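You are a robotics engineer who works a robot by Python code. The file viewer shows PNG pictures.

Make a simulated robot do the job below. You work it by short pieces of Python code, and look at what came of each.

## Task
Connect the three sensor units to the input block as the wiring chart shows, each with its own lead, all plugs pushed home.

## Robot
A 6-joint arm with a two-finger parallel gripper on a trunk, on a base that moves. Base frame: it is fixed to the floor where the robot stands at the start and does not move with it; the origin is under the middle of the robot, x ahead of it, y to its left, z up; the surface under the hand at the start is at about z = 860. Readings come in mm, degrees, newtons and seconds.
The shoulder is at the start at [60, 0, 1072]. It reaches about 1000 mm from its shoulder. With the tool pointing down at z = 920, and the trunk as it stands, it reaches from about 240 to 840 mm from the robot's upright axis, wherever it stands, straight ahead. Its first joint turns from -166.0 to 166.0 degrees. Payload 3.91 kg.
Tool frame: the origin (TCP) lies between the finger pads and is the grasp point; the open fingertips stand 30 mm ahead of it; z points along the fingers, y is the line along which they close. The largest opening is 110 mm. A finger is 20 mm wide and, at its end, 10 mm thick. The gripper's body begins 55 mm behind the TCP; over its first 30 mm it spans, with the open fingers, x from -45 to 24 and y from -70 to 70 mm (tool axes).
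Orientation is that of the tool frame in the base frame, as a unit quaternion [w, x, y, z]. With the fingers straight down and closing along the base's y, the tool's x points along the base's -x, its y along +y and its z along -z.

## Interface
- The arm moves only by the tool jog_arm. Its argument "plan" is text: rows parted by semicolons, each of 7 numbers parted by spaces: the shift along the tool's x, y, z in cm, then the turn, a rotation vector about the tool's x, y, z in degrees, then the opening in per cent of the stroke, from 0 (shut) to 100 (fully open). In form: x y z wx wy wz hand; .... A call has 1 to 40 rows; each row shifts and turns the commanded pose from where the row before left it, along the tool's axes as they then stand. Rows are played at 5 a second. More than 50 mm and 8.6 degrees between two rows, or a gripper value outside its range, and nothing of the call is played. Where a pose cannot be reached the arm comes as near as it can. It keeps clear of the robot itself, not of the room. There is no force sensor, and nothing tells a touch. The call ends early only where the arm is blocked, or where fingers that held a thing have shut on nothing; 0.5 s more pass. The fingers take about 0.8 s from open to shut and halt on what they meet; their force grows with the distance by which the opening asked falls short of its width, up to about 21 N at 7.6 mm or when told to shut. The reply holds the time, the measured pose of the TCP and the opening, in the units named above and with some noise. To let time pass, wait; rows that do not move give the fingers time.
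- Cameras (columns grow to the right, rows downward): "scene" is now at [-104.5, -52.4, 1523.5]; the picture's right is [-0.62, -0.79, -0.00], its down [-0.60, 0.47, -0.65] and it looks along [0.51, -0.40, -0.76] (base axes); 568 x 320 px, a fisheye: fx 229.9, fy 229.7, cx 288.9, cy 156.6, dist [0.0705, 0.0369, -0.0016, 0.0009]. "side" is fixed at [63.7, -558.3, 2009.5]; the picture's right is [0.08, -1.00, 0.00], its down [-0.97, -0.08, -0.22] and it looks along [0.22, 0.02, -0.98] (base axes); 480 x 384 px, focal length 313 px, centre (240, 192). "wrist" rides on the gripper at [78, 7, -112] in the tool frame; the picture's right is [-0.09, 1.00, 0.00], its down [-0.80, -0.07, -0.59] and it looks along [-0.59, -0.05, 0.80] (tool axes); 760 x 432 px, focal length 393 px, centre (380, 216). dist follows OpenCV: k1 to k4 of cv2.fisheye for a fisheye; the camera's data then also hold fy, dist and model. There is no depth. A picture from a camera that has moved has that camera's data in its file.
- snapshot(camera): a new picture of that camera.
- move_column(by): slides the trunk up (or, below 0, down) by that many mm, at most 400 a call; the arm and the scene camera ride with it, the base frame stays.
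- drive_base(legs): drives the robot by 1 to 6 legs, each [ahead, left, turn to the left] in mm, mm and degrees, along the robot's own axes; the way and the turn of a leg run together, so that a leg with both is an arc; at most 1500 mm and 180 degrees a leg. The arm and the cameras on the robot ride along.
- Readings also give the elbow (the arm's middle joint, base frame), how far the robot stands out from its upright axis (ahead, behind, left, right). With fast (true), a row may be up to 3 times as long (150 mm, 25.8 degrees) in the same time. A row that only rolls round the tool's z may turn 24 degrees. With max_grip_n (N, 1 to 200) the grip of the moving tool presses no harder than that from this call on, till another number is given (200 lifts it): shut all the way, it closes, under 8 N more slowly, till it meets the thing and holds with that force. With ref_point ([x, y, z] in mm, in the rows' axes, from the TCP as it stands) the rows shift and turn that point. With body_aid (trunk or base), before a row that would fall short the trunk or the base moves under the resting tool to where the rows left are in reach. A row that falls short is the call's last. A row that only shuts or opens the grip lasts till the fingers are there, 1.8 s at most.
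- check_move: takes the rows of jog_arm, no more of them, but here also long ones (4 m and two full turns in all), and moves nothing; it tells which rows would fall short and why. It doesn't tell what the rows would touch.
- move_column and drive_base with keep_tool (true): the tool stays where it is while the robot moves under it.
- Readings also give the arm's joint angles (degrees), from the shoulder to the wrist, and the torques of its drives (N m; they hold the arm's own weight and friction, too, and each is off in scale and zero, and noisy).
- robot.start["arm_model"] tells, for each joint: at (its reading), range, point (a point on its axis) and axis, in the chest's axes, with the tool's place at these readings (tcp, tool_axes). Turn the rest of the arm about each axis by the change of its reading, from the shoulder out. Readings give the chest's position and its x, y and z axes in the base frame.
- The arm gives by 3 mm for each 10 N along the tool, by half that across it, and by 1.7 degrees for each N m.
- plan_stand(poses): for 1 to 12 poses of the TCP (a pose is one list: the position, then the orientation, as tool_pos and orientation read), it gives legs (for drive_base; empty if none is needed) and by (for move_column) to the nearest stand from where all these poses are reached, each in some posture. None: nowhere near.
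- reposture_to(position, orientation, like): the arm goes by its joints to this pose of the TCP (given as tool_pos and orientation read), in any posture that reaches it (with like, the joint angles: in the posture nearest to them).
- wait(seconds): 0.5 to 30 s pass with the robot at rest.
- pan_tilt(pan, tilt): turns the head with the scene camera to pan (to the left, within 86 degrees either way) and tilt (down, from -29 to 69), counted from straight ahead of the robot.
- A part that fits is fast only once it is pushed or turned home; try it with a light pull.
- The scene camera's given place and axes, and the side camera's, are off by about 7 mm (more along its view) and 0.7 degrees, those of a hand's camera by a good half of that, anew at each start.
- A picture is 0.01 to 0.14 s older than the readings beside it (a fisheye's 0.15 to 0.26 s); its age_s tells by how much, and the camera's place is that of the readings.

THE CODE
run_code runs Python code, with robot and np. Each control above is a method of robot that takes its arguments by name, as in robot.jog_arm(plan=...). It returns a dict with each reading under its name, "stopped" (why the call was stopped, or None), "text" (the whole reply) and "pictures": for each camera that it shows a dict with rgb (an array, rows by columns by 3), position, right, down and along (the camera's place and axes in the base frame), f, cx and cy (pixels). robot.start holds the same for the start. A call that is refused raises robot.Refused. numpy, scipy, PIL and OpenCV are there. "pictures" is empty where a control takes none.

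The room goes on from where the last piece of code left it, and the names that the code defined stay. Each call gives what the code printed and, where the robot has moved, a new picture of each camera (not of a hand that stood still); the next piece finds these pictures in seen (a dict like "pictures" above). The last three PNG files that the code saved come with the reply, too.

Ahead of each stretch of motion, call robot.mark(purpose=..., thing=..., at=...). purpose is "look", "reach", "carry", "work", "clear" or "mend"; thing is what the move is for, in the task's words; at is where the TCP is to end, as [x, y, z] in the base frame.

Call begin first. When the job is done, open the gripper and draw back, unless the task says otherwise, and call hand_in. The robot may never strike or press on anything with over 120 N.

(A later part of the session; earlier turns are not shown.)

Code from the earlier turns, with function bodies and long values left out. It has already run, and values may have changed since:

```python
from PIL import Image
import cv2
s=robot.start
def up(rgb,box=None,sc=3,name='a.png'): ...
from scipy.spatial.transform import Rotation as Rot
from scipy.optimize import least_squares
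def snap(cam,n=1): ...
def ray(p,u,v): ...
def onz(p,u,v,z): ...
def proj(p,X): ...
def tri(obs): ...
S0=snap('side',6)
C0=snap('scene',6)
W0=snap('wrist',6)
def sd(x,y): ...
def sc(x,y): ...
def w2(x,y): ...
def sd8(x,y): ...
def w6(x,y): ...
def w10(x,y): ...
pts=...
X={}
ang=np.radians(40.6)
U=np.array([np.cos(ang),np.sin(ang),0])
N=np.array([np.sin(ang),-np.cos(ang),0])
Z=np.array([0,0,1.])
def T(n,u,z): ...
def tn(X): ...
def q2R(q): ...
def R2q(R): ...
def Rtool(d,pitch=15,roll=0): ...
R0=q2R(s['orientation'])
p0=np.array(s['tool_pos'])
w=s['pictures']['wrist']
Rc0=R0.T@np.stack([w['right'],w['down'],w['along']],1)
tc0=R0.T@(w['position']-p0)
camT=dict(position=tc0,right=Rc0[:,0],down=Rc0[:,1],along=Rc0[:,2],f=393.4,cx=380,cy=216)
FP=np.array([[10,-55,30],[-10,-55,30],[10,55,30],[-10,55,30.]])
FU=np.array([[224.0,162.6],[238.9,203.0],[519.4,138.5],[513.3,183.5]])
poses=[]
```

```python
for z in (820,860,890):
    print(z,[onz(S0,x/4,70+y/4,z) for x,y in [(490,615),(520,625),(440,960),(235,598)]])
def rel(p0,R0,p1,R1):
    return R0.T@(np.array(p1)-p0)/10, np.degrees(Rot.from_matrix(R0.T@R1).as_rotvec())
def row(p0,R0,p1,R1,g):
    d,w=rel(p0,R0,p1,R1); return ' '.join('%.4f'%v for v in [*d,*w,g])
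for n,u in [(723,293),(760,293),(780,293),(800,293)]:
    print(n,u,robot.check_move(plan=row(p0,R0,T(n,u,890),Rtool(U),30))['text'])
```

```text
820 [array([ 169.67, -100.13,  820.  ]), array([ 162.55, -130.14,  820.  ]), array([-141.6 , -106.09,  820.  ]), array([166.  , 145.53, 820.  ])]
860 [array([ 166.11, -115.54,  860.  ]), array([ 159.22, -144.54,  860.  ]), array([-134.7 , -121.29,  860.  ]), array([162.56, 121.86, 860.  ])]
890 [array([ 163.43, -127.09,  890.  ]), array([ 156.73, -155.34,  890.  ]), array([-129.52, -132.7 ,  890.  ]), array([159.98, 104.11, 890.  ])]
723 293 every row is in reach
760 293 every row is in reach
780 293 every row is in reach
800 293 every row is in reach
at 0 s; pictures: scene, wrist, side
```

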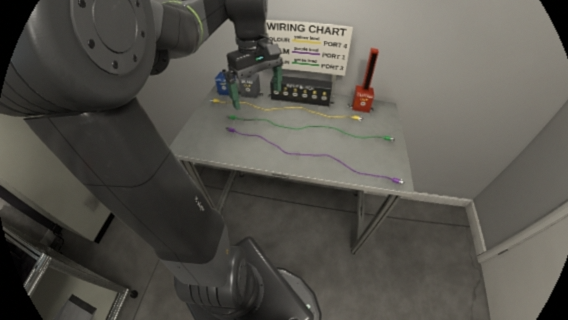

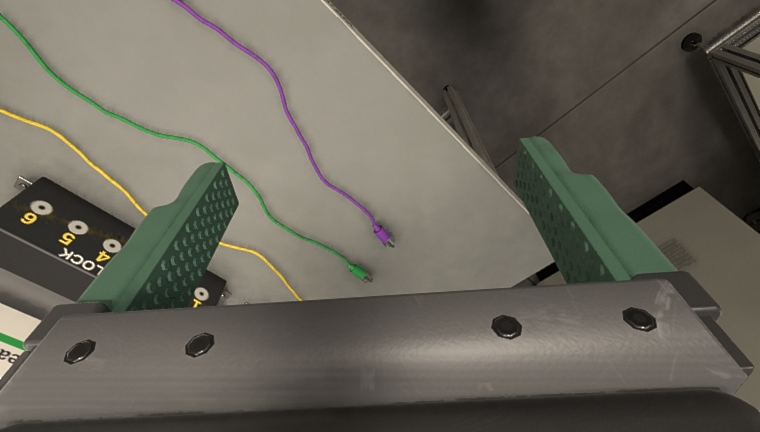

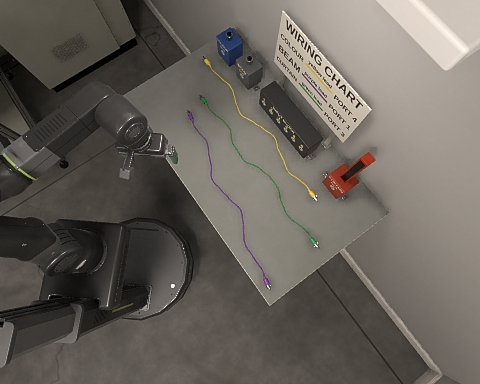

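```python
robot.mark(purpose='reach',thing='yellow lead',at=[311,-526,1225])
r=robot.drive_base(legs=[[167,-88,-25]])
print(r['text'])
V={}
def view(name,r,n=4):
    p=snap('wrist',n); V[name]=p; p['r']={k:v for k,v in r.items() if k!='pictures'}; return p
W0['r']={k:v for k,v in s.items() if k!='pictures'};V['0']=W0
W1=view('1',r)
up(W1['rgb'],None,2,'a.png')
print(W1['position'],W1['along'])
R=q2R(r['orientation']);print(R.T@(W1['position']-np.array(r['tool_pos'])))
```

```text
time: 2.0
tool_pos: [309.3, -528.4, 1225.5]
orientation: [0.0, 0.217, 0.976, 0.001]
opening: 110.1
joint angles: [38.9, 11.2, 0.0, 82.4, 0.0, 86.5, -38.9]
joint torques: [0.14, -11.02, -0.61, -8.99, -0.9, 0.05, 0.03]
elbow: [211.2, -179.6, 1505.8]
trunk travel left (down, up): [-487.0, 53.0]
robot x, y, heading: [139.8, -122.9, -25.2]
stands out: [411.0, 280.0, 280.0, 367.0]
chest position: [142.5, -123.9, 1072.0]
chest axes: [[0.9057, -0.424, -0.0003], [0.424, 0.9057, 0.0008], [0.0, -0.0008, 1.0]]
head pan, tilt: [-38.2, 49.3]
[ 241.9 -489.8 1336.3] [ 0.51 -0.3  -0.81]
[  77.45    6.62 -110.75]
at 2 s; pictures: scene, wrist, side, a.png
```

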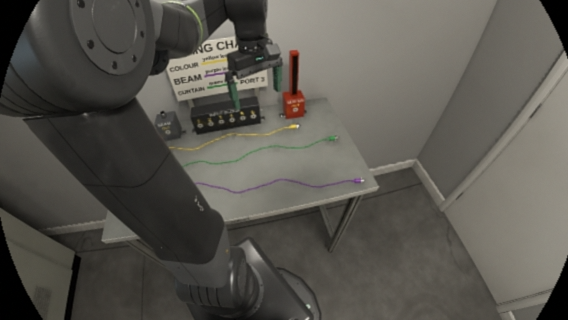

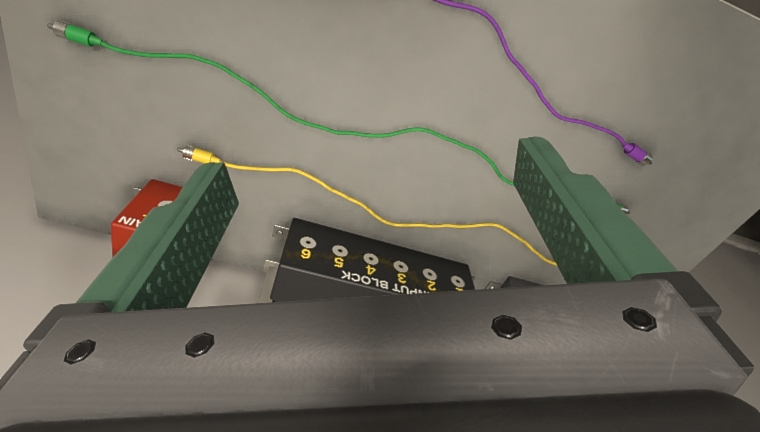

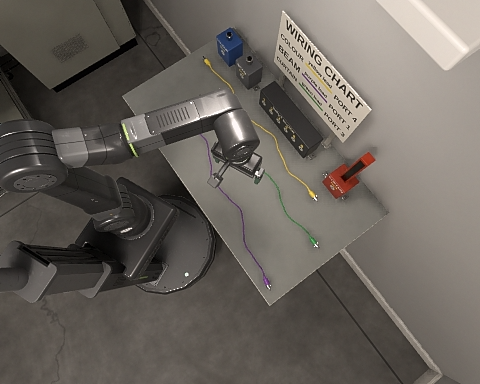

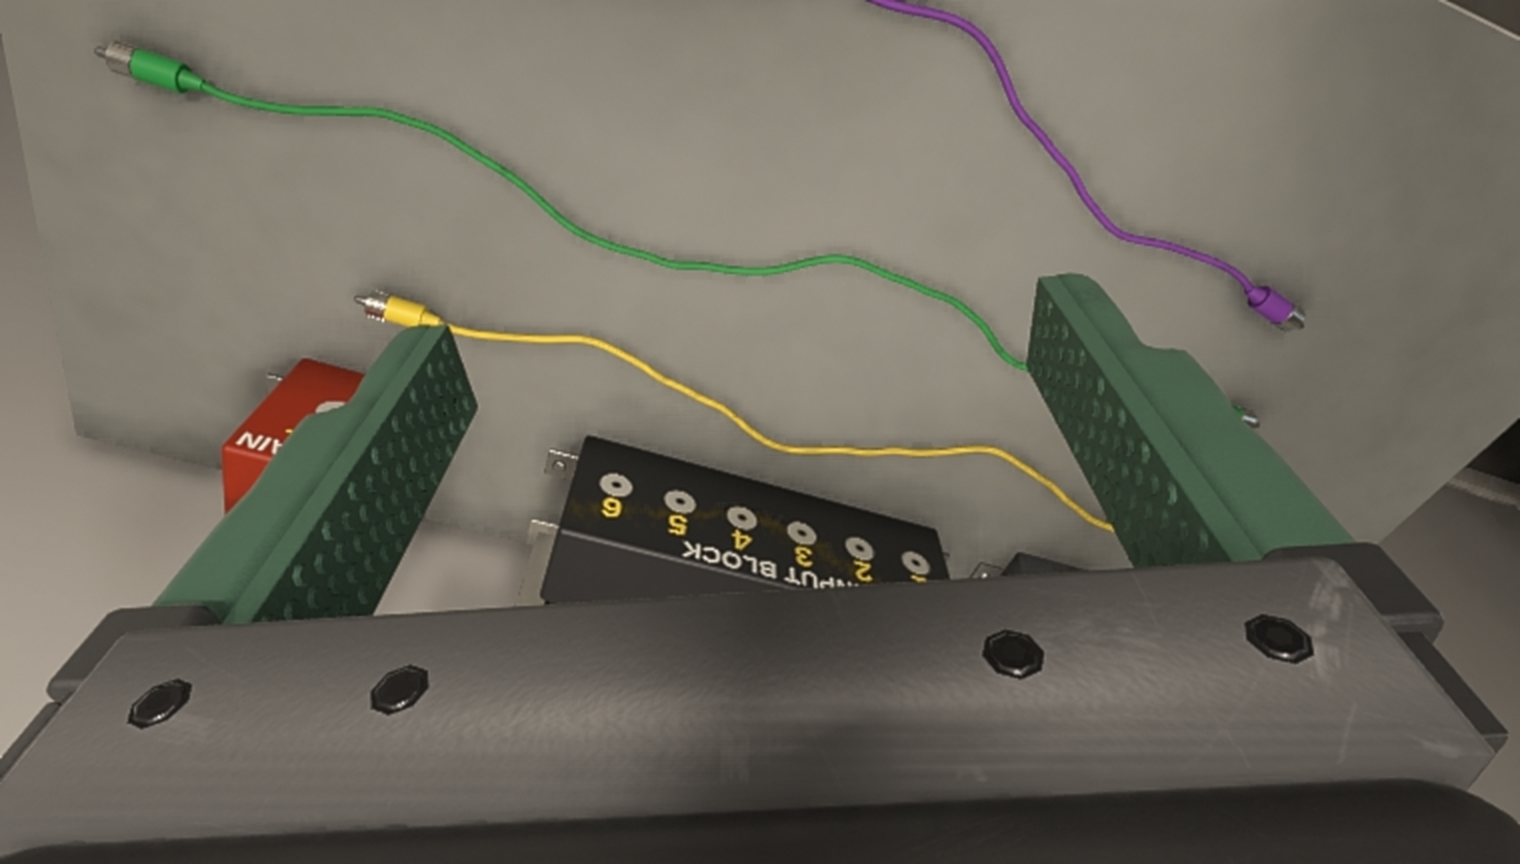

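```python
from scipy import ndimage as ndi
def ring(p,u,v,rad=14,show=False):
    # centre of light ring (filled) and of dark hole, pixel-edge coordinates
    im=p['rgb'];x0=max(int(u-rad),0);y0=max(int(v-rad),0);sub=im[y0:int(v+rad)+1,x0:int(u+rad)+1]
    k=6;b=cv2.resize(sub.min(2).astype(np.float32),None,fx=k,fy=k,interpolation=cv2.INTER_CUBIC)
    hi=np.percentile(b,92);lo=np.percentile(b,15);m=b>(hi+lo)/2
    f=ndi.binary_fill_holes(m);lab,n=ndi.label(f);l=lab[int((v-y0)*k),int((u-x0)*k)]
    f=lab==l;h=f&~m
    cy,cx=ndi.center_of_mass(f);hy,hx=ndi.center_of_mass(h) if h.any() else (np.nan,np.nan)
    c=max(cv2.findContours(f.astype(np.uint8),cv2.RETR_EXTERNAL,cv2.CHAIN_APPROX_NONE)[0],key=len)[:,0]
    return np.array([x0+(cx+.5)/k,y0+(cy+.5)/k]),np.array([x0+(hx+.5)/k,y0+(hy+.5)/k]),(c+.5)/k+[x0,y0]
OBS=[]
for nm,vn,u,v in [('P6','0',41.7,207.5),('P5','0',78.2,227.2),('P4','0',112.3,245.5),('P1','0',201.7,293.7),
 ('P6','1',308,242.5),('P5','1',340,251),('P4','1',371,259),('P3','1',401,266.5),('P2','1',430,274),('P1','1',458,281.5)]:
    a,b,_=ring(V[vn],u,v);print(nm,vn,a,b);OBS.append((nm,vn,b))
for nm in ['P1','P4','P5','P6']:
    x,e=tri([(V[vn],*uv) for n_,vn,uv in OBS if n_==nm]);print(nm,x,tn(x),e)
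def multi(items,name='a.png'):
    ims=[Image.fromarray(np.clip(p['rgb'],0,255).astype(np.uint8)).crop(b).resize(((b[2]-b[0])*sc,(b[3]-b[1])*sc),Image.BICUBIC) for p,b,sc in items]
    o=Image.new('RGB',(sum(i.width for i in ims),max(i.height for i in ims)));x=0
    for i in ims:o.paste(i,(x,0));x+=i.width
    o.save(name)
up(W1['rgb'],(40,10,120,60),14,'a.png');up(W1['rgb'],(170,130,250,180),14,'b.png');up(W1['rgb'],(600,130,680,180),14,'c.png')
```

```text
P6 0 [ 41.48 207.77] [ 41.87 207.57]
P5 0 [ 78.1  227.56] [ 78.44 227.31]
P4 0 [112.23 245.97] [112.46 245.67]
P1 0 [201.51 293.99] [201.67 293.82]
P6 1 [308.07 242.6 ] [308.27 242.4 ]
P5 1 [340.01 250.94] [340.2  250.68]
P4 1 [370.99 259.06] [371.06 258.75]
P3 1 [400.87 266.71] [400.99 266.57]
P2 1 [429.8  274.38] [429.94 274.09]
P1 1 [457.85 281.58] [457.96 281.42]
P1 [ 678.31 -605.31  915.23] [901.02 121.1  915.23] [1.48, 1.48]
P4 [ 571.92 -695.45  914.94] [900.23 -18.34 914.94] [1.27, 1.27]
P5 [ 536.5 -725.5  914.8] [899.99 -64.79 914.8 ] [1.21, 1.21]
P6 [ 501.2  -755.74  914.5 ] [ 899.98 -111.27  914.5 ] [1.14, 1.14]
at 2 s; pictures: a.png, b.png, c.png
```

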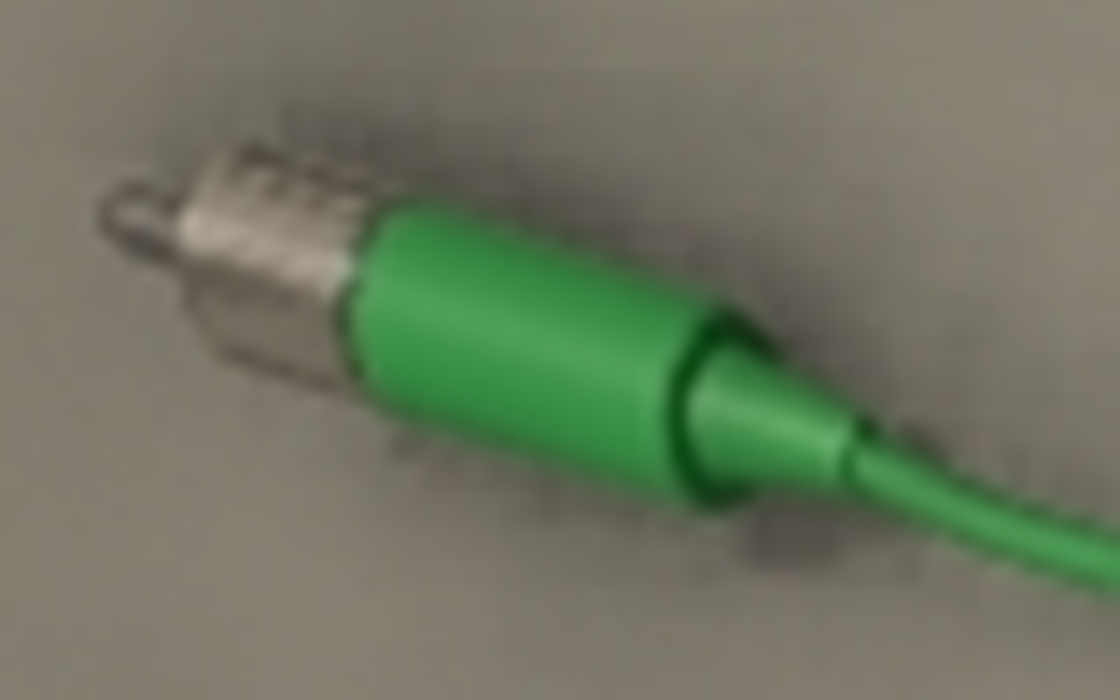

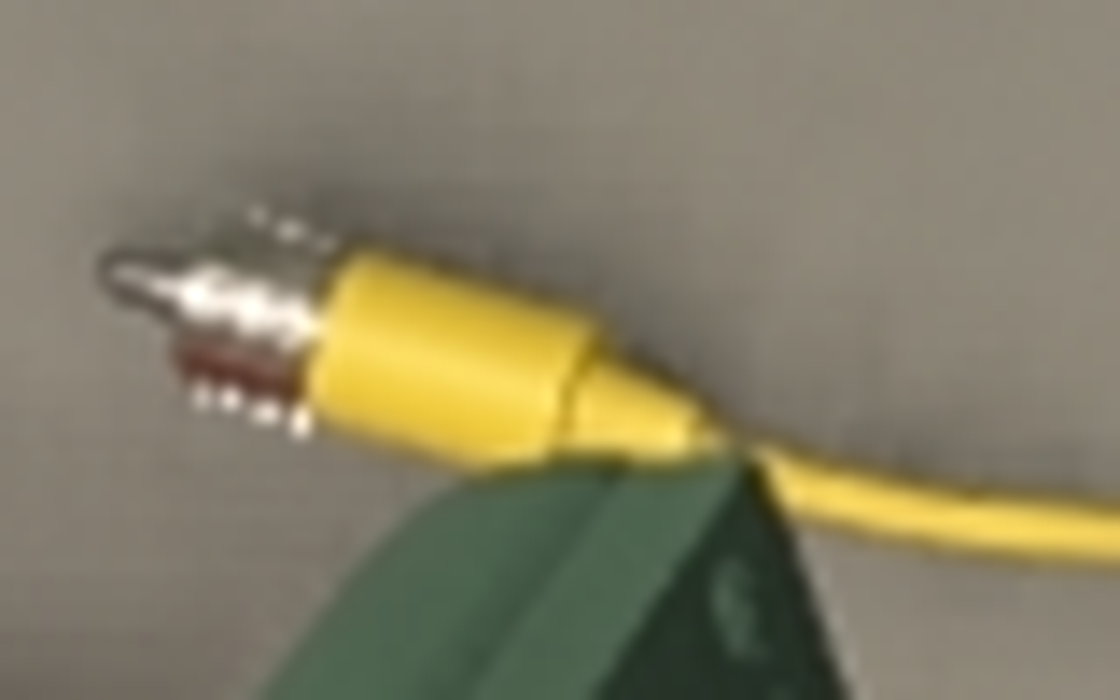

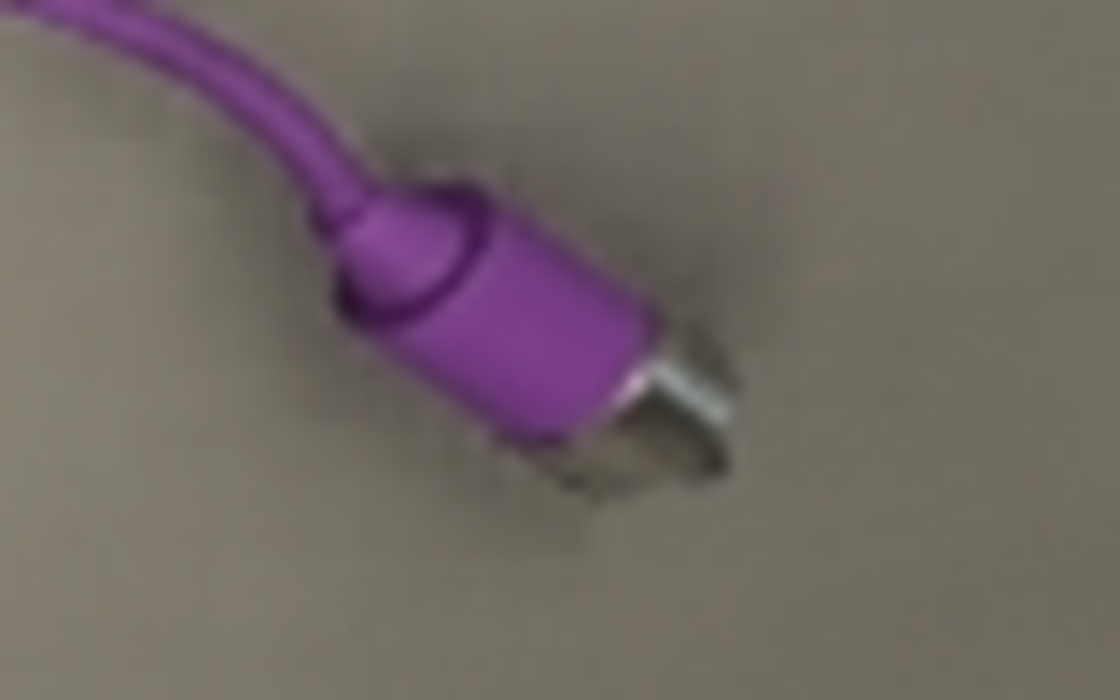

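```python
def px(b,sc,x,y): return np.array([b[0]+x/sc,b[1]+y/sc])
OBS+= [('pLrear','0',px((330,205),10,478,240)),('pLrear','1',px((600,130),14,413,257)),
       ('pLboot','0',px((330,205),10,443,197)),('pLboot','1',px((600,130),14,345,212)),
       ('blkBR','0',px((0,160),6,262,99)),('blkBR','1',px((0,0),2,588,435))]
for nm in ['pLrear','pLboot','blkBR']:
    x,e=tri([(V[vn],*uv) for n_,vn,uv in OBS if n_==nm]);print(nm,x,tn(x),e)
for nm,x,y in [('tip',100,207),('collarfront',222,245),('barrelfront',385,300),('rear',722,408),('boot',858,455),('s1',590,255),('s2',530,455)]:
    print(nm,tn(onz(W1,*px((40,10),14,x,y),872)))
for nm,x,y in [('tip',100,265),('collarfront',205,298),('barrelfront',338,336),('rear',580,408),('boot',700,440)]:
    print(nm,tn(onz(W1,*px((170,130),14,x,y),872)))
def onn(p,u,v,n):
    o,d=ray(p,u,v); return o+d*(n-o@N)/(d@N)
a,b,c=ring(W1,371,259);q=np.array([tn(onn(W1,*uv,900)) for uv in c]);print(q.max(0)-q.min(0))
print('red',tn(onn(W1,304/2,358/2,900)),tn(onn(W1,223/2,446/2,900)))
print('blk',tn(onn(W1,588/2,435/2,900)),tn(onn(W1,558/2,527/2,900)))
```

```text
pLrear [ 610.   -324.58  870.48] [643.42 251.92 870.48] [1.56, 1.56]
pLboot [ 602.09 -329.1   869.93] [641.7  242.98 869.93] [1.34, 1.34]
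blkBR [ 481.03 -775.73  865.98] [ 902.03 -139.6   865.98] [1.26, 1.26]
tip [ 728.09 -445.24  872.  ]
collarfront [ 727.97 -436.73  872.  ]
barrelfront [ 728.14 -425.29  872.  ]
rear [ 728.04 -401.21  872.  ]
boot [ 728.28 -391.36  872.  ]
s1 [ 719.39 -409.95  872.  ]
s2 [ 736.79 -415.79  872.  ]
tip [ 836.35 -306.94  872.  ]
collarfront [ 836.68 -297.55  872.  ]
barrelfront [ 836.7  -285.58  872.  ]
rear [ 837.03 -263.5   872.  ]
boot [ 836.79 -252.44  872.  ]
[ 0.   22.22 23.55]
red [ 900.   -340.28  865.83] [ 900.   -341.11  966.72]
blk [ 900.   -140.43  867.06] [ 900.   -142.25  966.66]
at 2 s; pictures: none, as the robot has not moved
```

```python
from scipy.spatial.transform import Slerp
from scipy.interpolate import CubicSpline, PchipInterpolator
def camR(p):
    M=np.stack([p['right'],p['down'],p['along']],1);u_,_,v_=np.linalg.svd(M);return u_@v_
MS=[]
def addmount(p,r):
    R=q2R(r['orientation']);MS.append((R.T@(p['position']-np.array(r['tool_pos'])),R.T@camR(p)))
addmount(W0,W0['r']);addmount(W1,W1['r'])
def mount(): return np.mean([m[0] for m in MS],0),Rot.from_matrix(np.array([m[1] for m in MS])).mean().as_matrix()
def toolpose(p):
    t,Rm=mount();R=camR(p)@Rm.T;return np.array(p['position'])-R@t,R
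state={'cur':W1,'g':100.,'k':1}
def mkrows(way,vmax=42,wmax=8.0,start=None,ease=True):
    # way: list of (pos,R,grip%); smooth path through them
    p,R=start if start is not None else toolpose(state['cur'])
    Ps=[p]+[np.array(w[0],float) for w in way];Rs=[R]+[w[1] for w in way];Gs=[state['g']]+[w[2] for w in way]
    t=[0]
    for i in range(1,len(Ps)):
        t.append(t[-1]+max(np.linalg.norm(Ps[i]-Ps[i-1])/vmax,np.degrees(Rot.from_matrix(Rs[i-1].T@Rs[i]).magnitude())/wmax,1e-3))
    fp=PchipInterpolator(t,np.array([tn(x) for x in Ps]));fr=Slerp(t,Rot.from_matrix(np.array(Rs)))
    tt=np.linspace(0,t[-1],400);pp=fp(tt);rr=fr(tt)
    ds=np.maximum(np.linalg.norm(np.diff(pp,axis=0),axis=1)/vmax,np.degrees((rr[:-1].inv()*rr[1:]).magnitude())/wmax)+1e-9
    S=np.r_[0,np.cumsum(ds)];L=S[-1]
    n=1
    while True:
        wts=np.ones(n)
        if ease and n>=2:
            wts=np.minimum(1,np.minimum((np.arange(n)+1)/2,(n-np.arange(n))/3))
        if wts.sum()>=L:break
        n+=1
    ts=np.interp(np.cumsum(wts)/wts.sum()*L,S,tt);ts=np.minimum(ts,t[-1])
    rows=[];a,A=p,R
    for x in ts:
        b=T(*fp(x));B=fr(x).as_matrix();rows.append(row(a,A,b,B,float(np.interp(x,t,Gs))));a,A=b,B
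    return rows,Gs[-1]
def play(rows,g=None,**kw):
    r=robot.jog_arm(plan='; '.join(rows),**kw)
    state['g']=float(rows[-1].split()[-1])
    state['k']+=1;p=view(str(state['k']),r);addmount(p,r);state['cur']=p
    pos,R=toolpose(p)
    print('view',state['k'],'t',r['time'],'stopped',r['stopped'],'tcp',tn(pos),'read',tn(r['tool_pos']),'open',r['opening'],'\n  q',r['joint angles'],'tau',r['joint torques'],'chest z',r['chest position'][2])
    return p
def go(way,vmax=42,wmax=8.0,extra=[],**kw):
    rows,g=mkrows(way,vmax,wmax);rows+=extra
    c=robot.check_move(plan='; '.join(rows))['text']
    if 'every row is in reach' not in c: print(c);return None
    p=play(rows,**kw);pos,R=toolpose(p)
    print('  rows',len(rows),'err',tn(pos-way[-1][0]),np.degrees(Rot.from_matrix(way[-1][1].T@R).as_rotvec()))
    return p
def hd(deg): return np.cos(np.radians(deg))*N+np.sin(np.radians(deg))*U
print(tn(toolpose(W1)[0]))
robot.mark(purpose='reach',thing='yellow lead, right plug',at=[float(v) for v in T(833,-273,895)])
p=go([(T(690,-175,1105),Rtool(hd(-22),3),65)])
up(p['rgb'],None,2,'a.png')
```

```text
[ 602.95 -108.62 1225.38]
view 2 t 4.9 stopped None tcp [ 689.49 -173.98 1105.09] read [ 689.54 -174.03 1105.8 ] open 70.8 
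  q [43.5, 28.6, 0.0, 80.1, -0.3, 68.5, 2.8] tau [0.38, -17.11, -0.53, -8.46, -0.76, 0.02, -0.03] chest z 1072.0
  rows 8 err [-0.51  1.02  0.09] [ 0.2   0.18 -0.05]
at 5 s; pictures: scene, wrist, side, a.png
```

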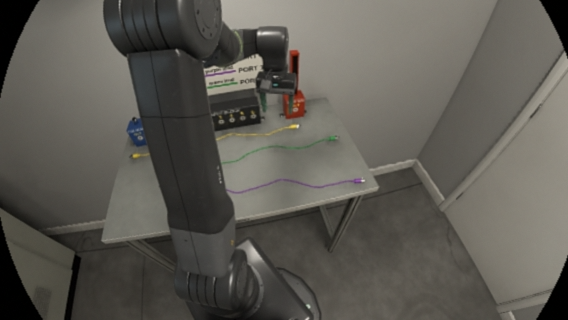

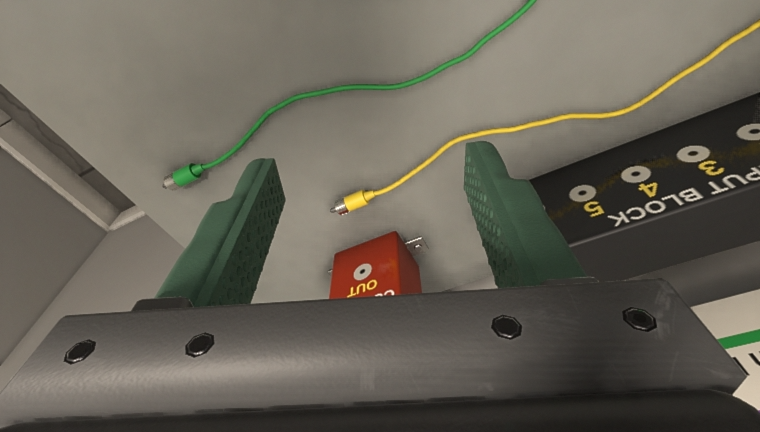

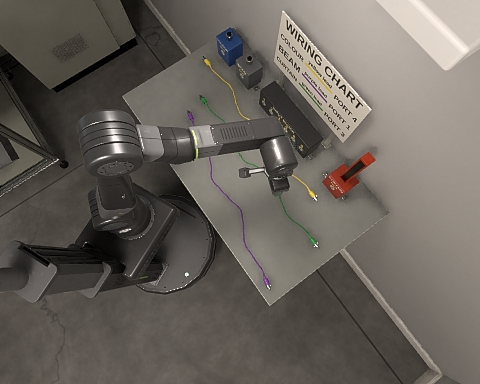

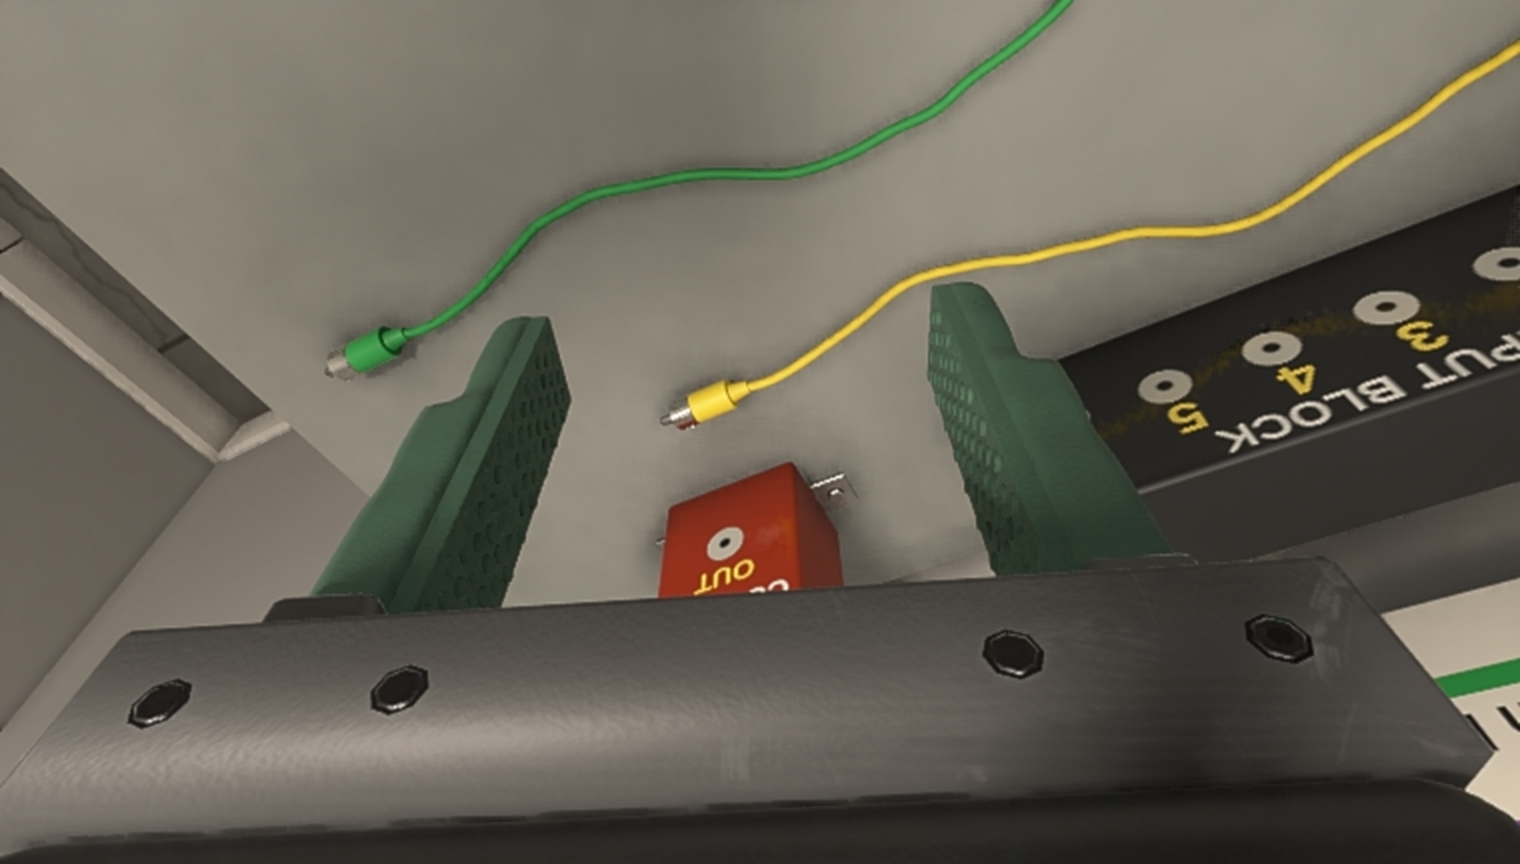

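```python
def addring(nm,vn,u,v,rad=14):
    a,b,_=ring(V[vn],u,v,rad);print(nm,vn,a,b);OBS.append((nm,vn,b))
addring('CUR','2',362.5,271.5,11);addring('P5','2',582.5,193,17);addring('P4','2',635.5,174,18);addring('P3','2',693,153.5,20)
p=V['2']
multi([(p,(245,145,305,215),10),(p,(445,130,505,200),10)],'a.png')
multi([(p,(155,150,215,200),12),(p,(322,175,382,225),12)],'b.png')
multi([(p,(320,220,440,300),10)],'c.png')
```

```text
CUR 2 [362.62 271.87] [362.46 271.42]
P5 2 [582.67 193.36] [582.39 192.93]
P4 2 [636.  174.4] [635.72 173.88]
P3 2 [693.34 153.94] [693.   153.47]
at 5 s; pictures: a.png, b.png, c.png
```

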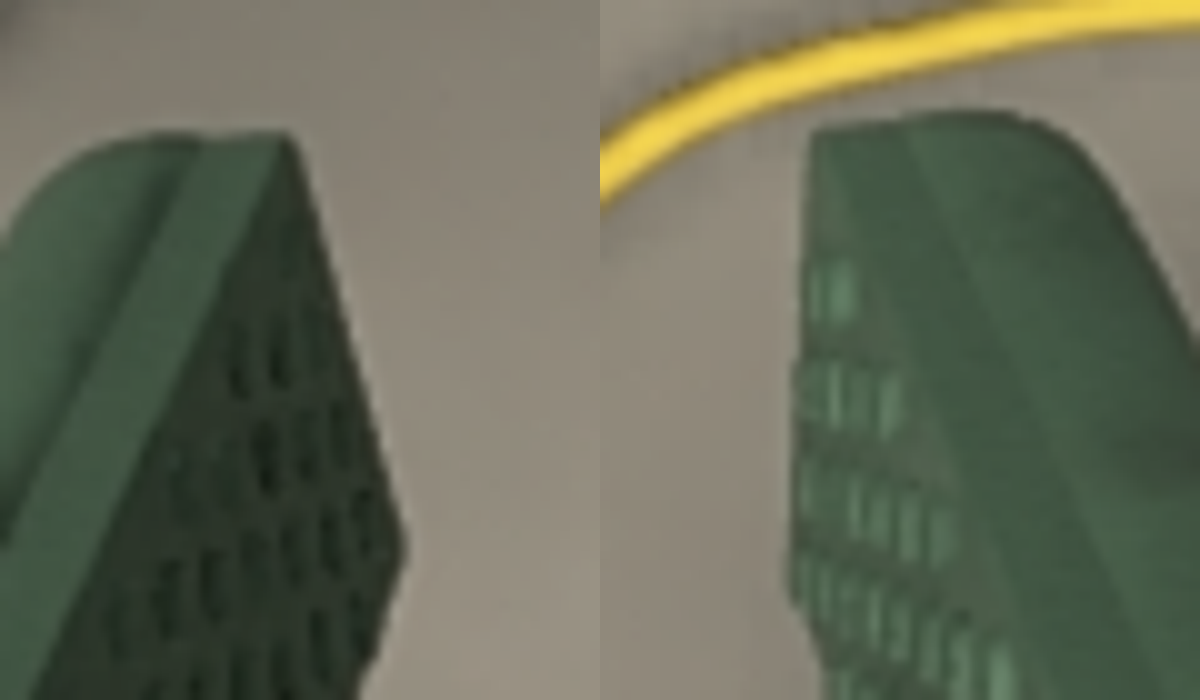

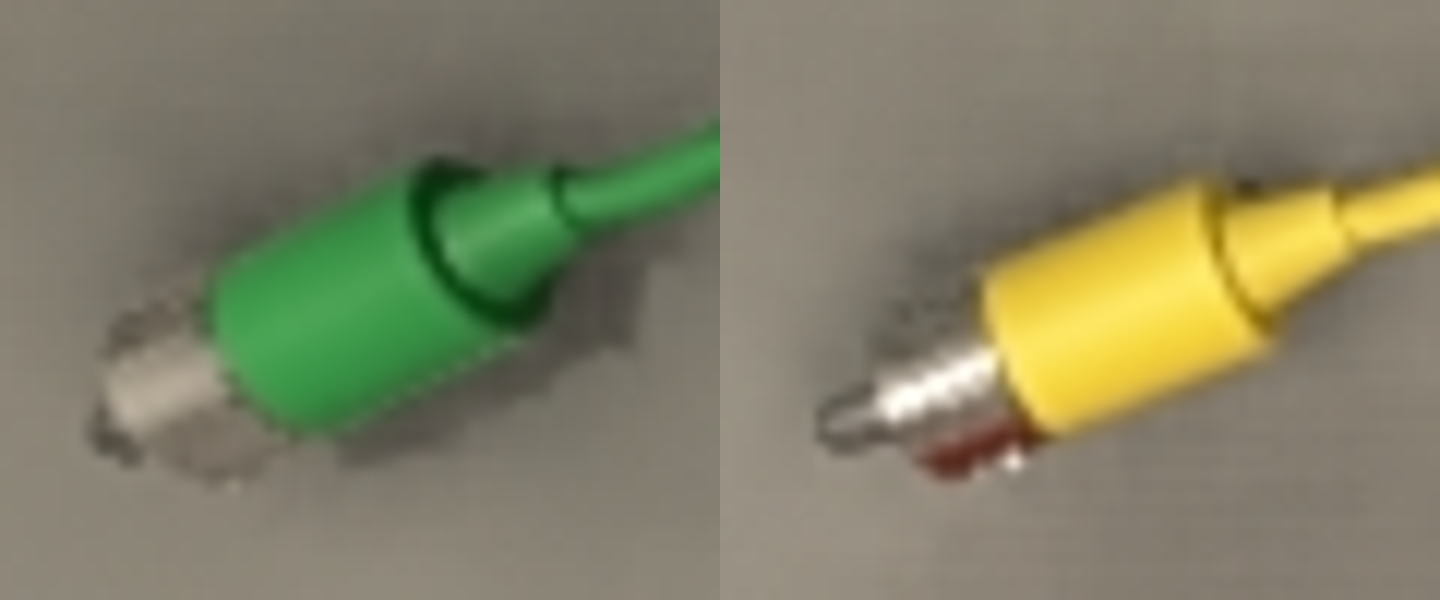

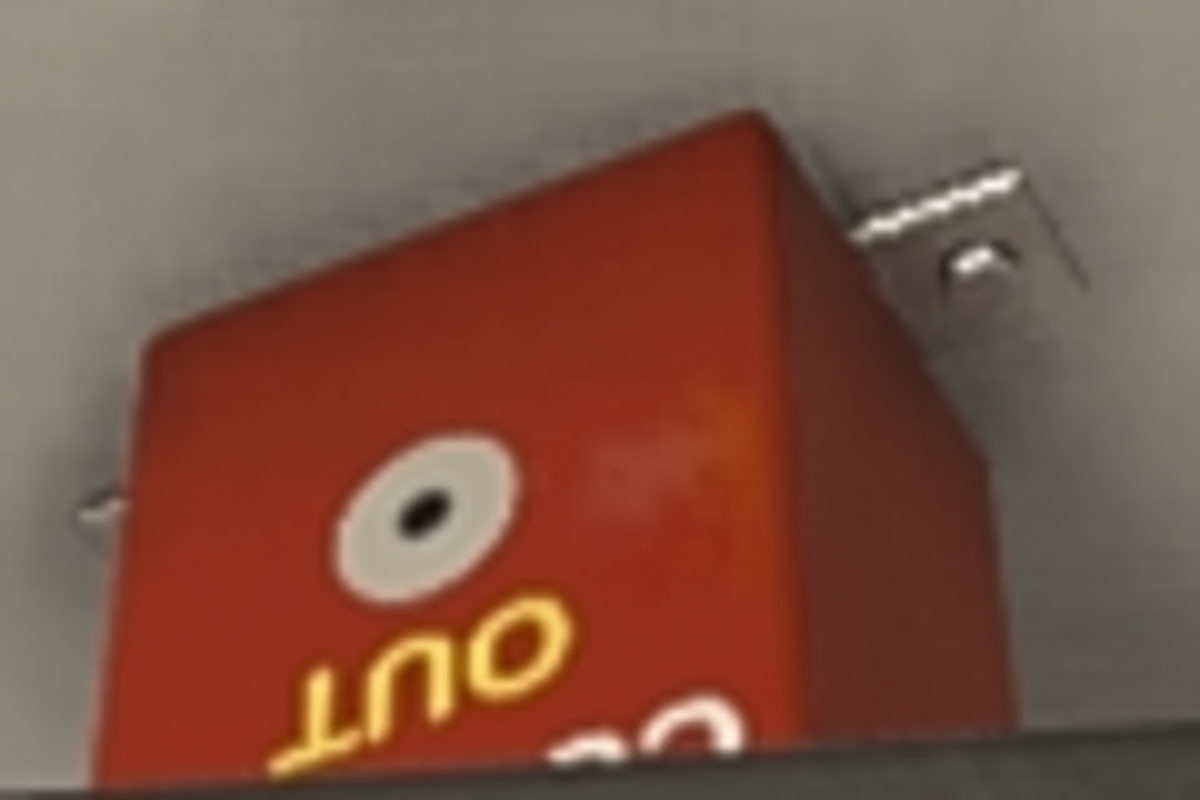

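```python
OBS+=[('gRrear','1',px((40,10),14,722,408)),('gRrear','2',px((155,150),12,475,243)),
('gRboot','1',px((40,10),14,858,455)),('gRboot','2',px((155,150),12,575,200)),
('yRrear','2',px((322,175),12,1240-720,260)),('yRrear','1',px((170,130),14,580,408)),
('yRtip','2',px((322,175),12,818-720,438)),('yRtip','1',px((170,130),14,100,265)),
('redBR','2',px((320,220),10,145,343)),('redBR','1',px((0,0),2,303,358))]
FO=[(110.1,FU),(70.8,np.array([px((245,145),10,293,132),px((245,145),10,406,548),px((445,130),10,812-600,132),px((445,130),10,790-600,582)]))]
CAL=np.zeros(6)
def cor(p,c=None):
    c=CAL if c is None else c
    R=camR(p);R2=R@Rot.from_rotvec(np.radians(c[3:6])).as_matrix()
    q=dict(p);q['position']=np.array(p['position'])+R@c[:3];q['right'],q['down'],q['along']=R2.T;return q
def camtool(c=None):
    t,Rm=mount();return cor(dict(position=t,right=Rm[:,0],down=Rm[:,1],along=Rm[:,2],f=393.4,cx=380,cy=216),c)
def BA(usefing=True,sp=0.3,sr=0.05,verbose=True):
    names=sorted({o[0] for o in OBS if sum(1 for k in OBS if k[0]==o[0])>1});vs=sorted({o[1] for o in OBS})
    X0=np.array([tri([(cor(V[vn]),*uv) for n_,vn,uv in OBS if n_==nm])[0] for nm in names])
    def res(x):
        c=x[:6];e,wd=x[6:8];Xs=x[8:8+3*len(names)].reshape(-1,3);D=x[8+3*len(names):].reshape(-1,6)
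        cams={v:cor(V[v],c+D[i]) for i,v in enumerate(vs)}
        r=[]
        for nm,vn,uv in OBS:
            if nm in names: r+=list((proj(cams[vn],Xs[names.index(nm)])-uv)/(0.2 if nm[0].isupper() else 0.6))
        ct=camtool(c)
        if usefing:
            for op,uv in FO:
                h=op/2+e;r+=list(((proj(ct,[[wd,-h,30],[-wd,-h,30],[wd,h,30],[-wd,h,30]])-uv)/0.8).ravel())
        r+=list(c[:3]/4)+list(c[3:]/0.4)+[e/2,(wd-10)/1]+list((D/[sp,sp,sp,sr,sr,sr]).ravel())
        return np.array(r)
    sol=least_squares(res,np.r_[CAL,0,10,X0.ravel(),np.zeros(6*len(vs))]);x=sol.x
    sd_=np.sqrt(np.diag(np.linalg.inv(sol.jac.T@sol.jac)))
    Xs=dict(zip(names,x[8:8+3*len(names)].reshape(-1,3)));D=dict(zip(vs,x[8+3*len(names):].reshape(-1,6)))
    if verbose:
        print('cal',x[:8],'sd',sd_[:8],'chi2',2*sol.cost,'dof',len(sol.fun)-len(x))
        for i,n_ in enumerate(names): print('  ',n_,tn(Xs[n_]),sd_[8+3*i:11+3*i])
    return x[:6],Xs,D,sol
c,Xs,D,sol=BA(False);c,Xs,D,sol=BA(True);print(D);print(sol.fun)
```

```text
cal [ 2.86  1.02  1.09  0.43  0.29  0.11  0.   10.  ] sd [2.05 2.83 3.32 0.17 0.25 0.23 2.   1.  ] chi2 3.6101940784536244 dof 17
   P1 [896.19 124.92 911.68] [3.81 3.59 4.84]
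   P3 [895.28  31.93 911.92] [3.94 3.17 5.07]
   P4 [895.44 -14.36 911.46] [3.32 3.38 4.88]
   P5 [895.72 -60.8  910.92] [3.36 3.66 5.18]
   P6 [ 895.54 -107.22  910.8 ] [3.18 3.64 5.21]
   blkBR [ 897.02 -135.45  862.49] [3.56 4.52 6.29]
   gRboot [ 723.23 -384.42  873.64] [2.03 3.52 6.8 ]
   gRrear [ 721.63 -392.33  876.87] [2.06 3.47 6.64]
   pLboot [636.35 246.07 869.24] [4.14 2.8  5.61]
   pLrear [638.05 255.   869.74] [4.23 2.84 5.63]
   redBR [ 887.96 -331.01  873.39] [ 2.59  8.7  10.56]
   yRrear [ 825.85 -255.51  880.18] [ 2.96  8.49 13.44]
   yRtip [ 824.79 -297.49  881.5 ] [ 2.15  7.06 10.53]
cal [ 2.86 -2.18  4.56  0.45  0.38 -0.02  1.25  9.74] sd [0.47 0.42 1.36 0.15 0.16 0.1  0.42 0.15] chi2 9.679323173469038 dof 33
   P1 [894.71 125.64 907.18] [3.3  1.61 3.  ]
   P3 [894.33  32.82 907.17] [3.57 1.76 3.44]
   P4 [894.51 -13.52 906.84] [2.96 1.78 3.1 ]
   P5 [894.93 -59.92 906.31] [3.02 2.16 3.47]
   P6 [ 894.94 -106.32  906.15] [2.85 2.41 3.54]
   blkBR [ 896.46 -134.56  857.88] [3.29 3.67 5.  ]
   gRboot [ 723.72 -384.4   868.32] [1.75 3.05 4.59]
   gRrear [ 722.14 -392.32  871.57] [1.79 3.   4.42]
   pLboot [634.62 245.74 865.12] [3.21 1.44 3.87]
   pLrear [636.29 254.66 865.61] [3.28 1.47 3.89]
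   redBR [ 888.73 -330.55  867.78] [1.43 7.9  8.78]
   yRrear [ 826.39 -255.13  874.42] [ 1.93  7.82 11.36]
   yRtip [ 825.35 -297.15  875.9 ] [1.13 6.42 8.53]
{'0': array([-0.  , -0.04,  0.  ,  0.01, -0.  ,  0.01]), '1': array([ 0.03,  0.01, -0.01, -0.  ,  0.01, -0.02]), '2': array([ 0.01,  0.02,  0.  , -0.  , -0.  ,  0.02])}
[ 0.    0.02  0.01 -0.07 -0.03 -0.04 -0.01 -0.1  -0.01 -0.02 -0.21  0.15  0.22 -0.05  0.16 -0.25  0.03  0.09  0.    0.   -0.   -0.    0.02  0.27
 -0.09 -0.22 -0.01 -0.08  0.04  0.08  0.08 -0.13 -0.05  0.1   0.02  0.18 -0.04  0.05  0.   -0.06 -0.06  0.07  0.   -0.09  0.03  0.14  0.08 -0.16
 -0.07 -0.26 -0.12  0.29 -0.08 -0.14 -0.03  0.19  0.18 -0.53  0.07  0.91 -0.25  0.51 -0.08 -0.03 -0.13  0.03 -0.03  0.61  0.06 -0.14  0.14 -1.37
  0.71 -0.54  1.14  1.12  0.96 -0.05  0.63 -0.26 -0.02 -0.13  0.01  0.22 -0.02  0.23  0.1   0.04 -0.02 -0.04  0.19 -0.35  0.02  0.08  0.02 -0.03
 -0.03  0.31]
at 5 s; pictures: none, as the robot has not moved
```

```python
CAL=c
for nm in ['yRrear','yRtip']:
    for n_,vn,uv in OBS:
        if n_==nm: print(nm,vn,tn(onz(cor(V[vn]),*uv,867.5)))
Rg=Rtool(-U,5,8);print(tn(Rg[:,2]))
if tn(Rg[:,2])[0]<0: Rg=Rtool(-U,5,-8)
print(tn(Rg[:,2]))
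g=T(831,-271,867.5)
pre=g-Rg[:,2]*(26+55)
print(tn(pre))
p=go([(T(790,-250,1015),Rtool(hd(-72),5,0)@Rot.from_matrix(Rtool(-U,5,0).T@Rg).as_matrix(),35),(pre,Rg,23)])
up(p['rgb'],None,2,'a.png')
```

```text
yRrear 2 [ 830.61 -257.59  867.5 ]
yRrear 1 [ 830.98 -257.14  867.5 ]
yRtip 2 [ 830.83 -301.34  867.5 ]
yRtip 1 [ 830.42 -300.23  867.5 ]
[ 0.14 -0.09 -0.99]
[ 0.14 -0.09 -0.99]
[ 819.77 -263.94  947.41]
view 3 t 7.4 stopped None tcp [ 819.1  -262.67  947.79] read [ 818.35 -262.84  947.9 ] open 26.9 
  q [46.9, 54.8, 0.0, 62.7, -1.5, 52.9, 68.6] tau [0.14, -27.15, -0.6, -7.21, -0.73, -0.23, -0.02] chest z 1071.2
  rows 11 err [-0.67  1.27  0.38] [-0.28  0.24  0.17]
at 7 s; pictures: scene, wrist, side, a.png
```

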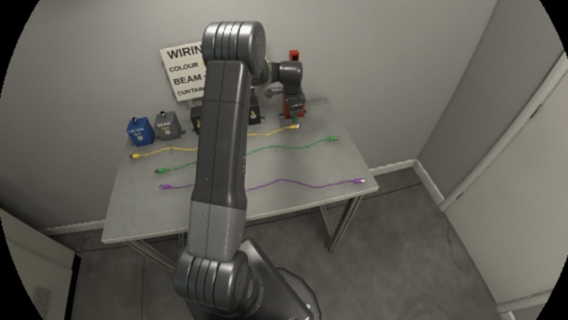

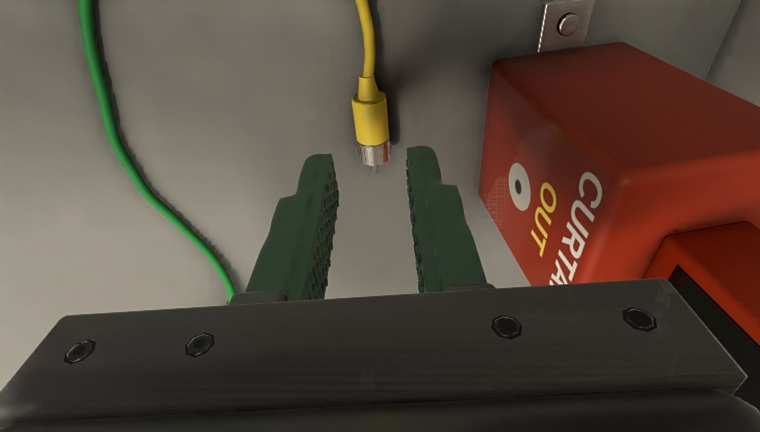

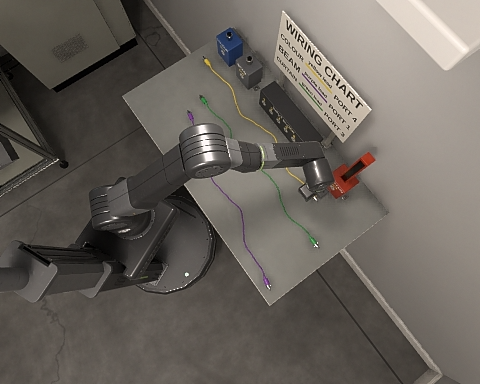

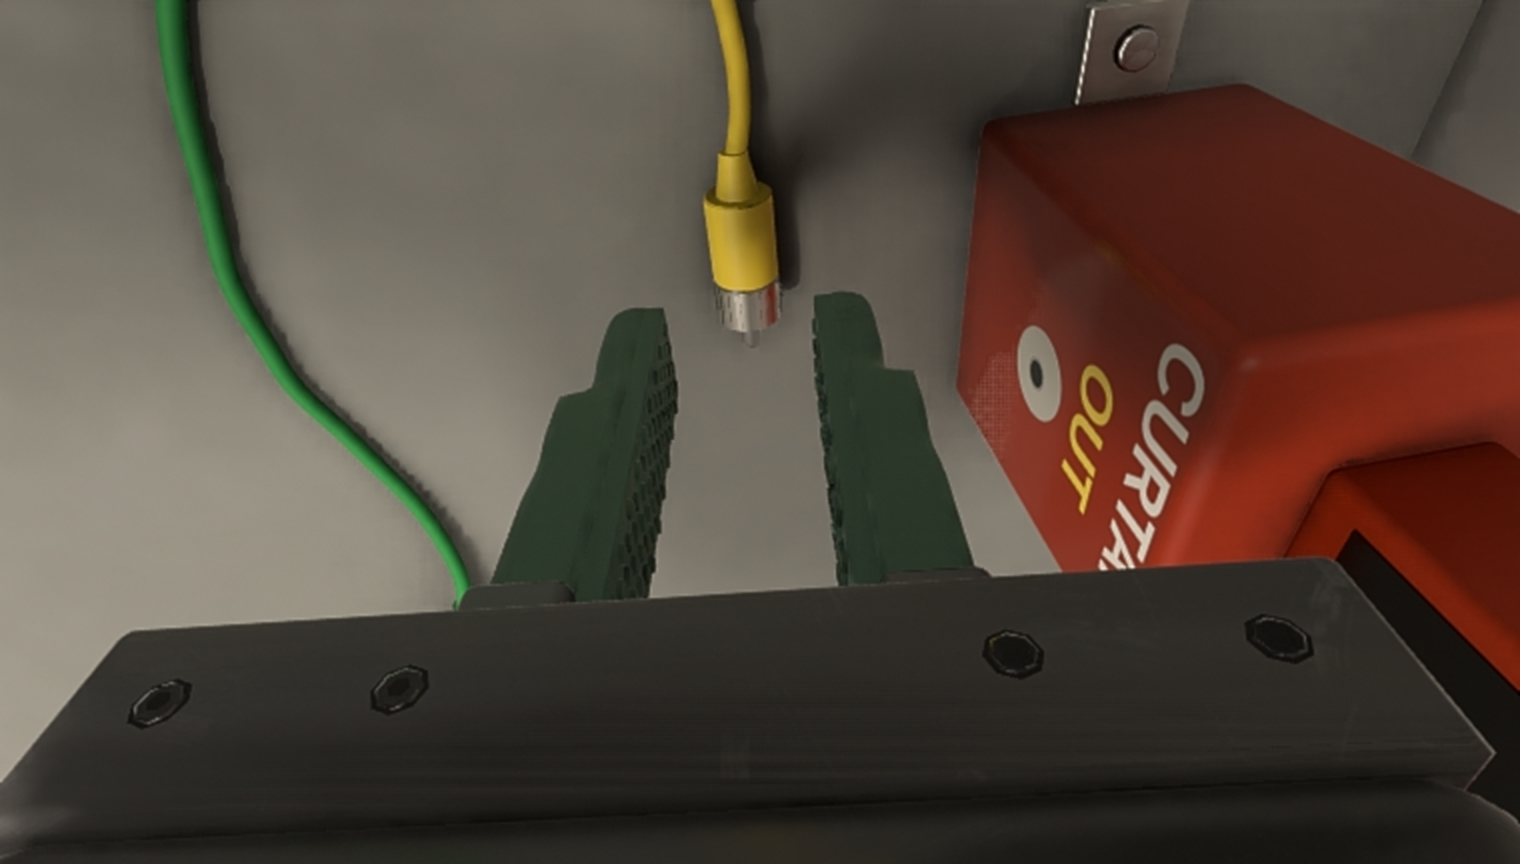

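```python
p=V['3'];addring('CUR','3',518.5,186.5,28)
multi([(p,(325,65,425,205),9)],'a.png')
multi([(p,(470,0,640,80),8)],'b.png')
```

```text
CUR 3 [519.62 187.02] [518.23 186.93]
at 7 s; pictures: a.png, b.png
```

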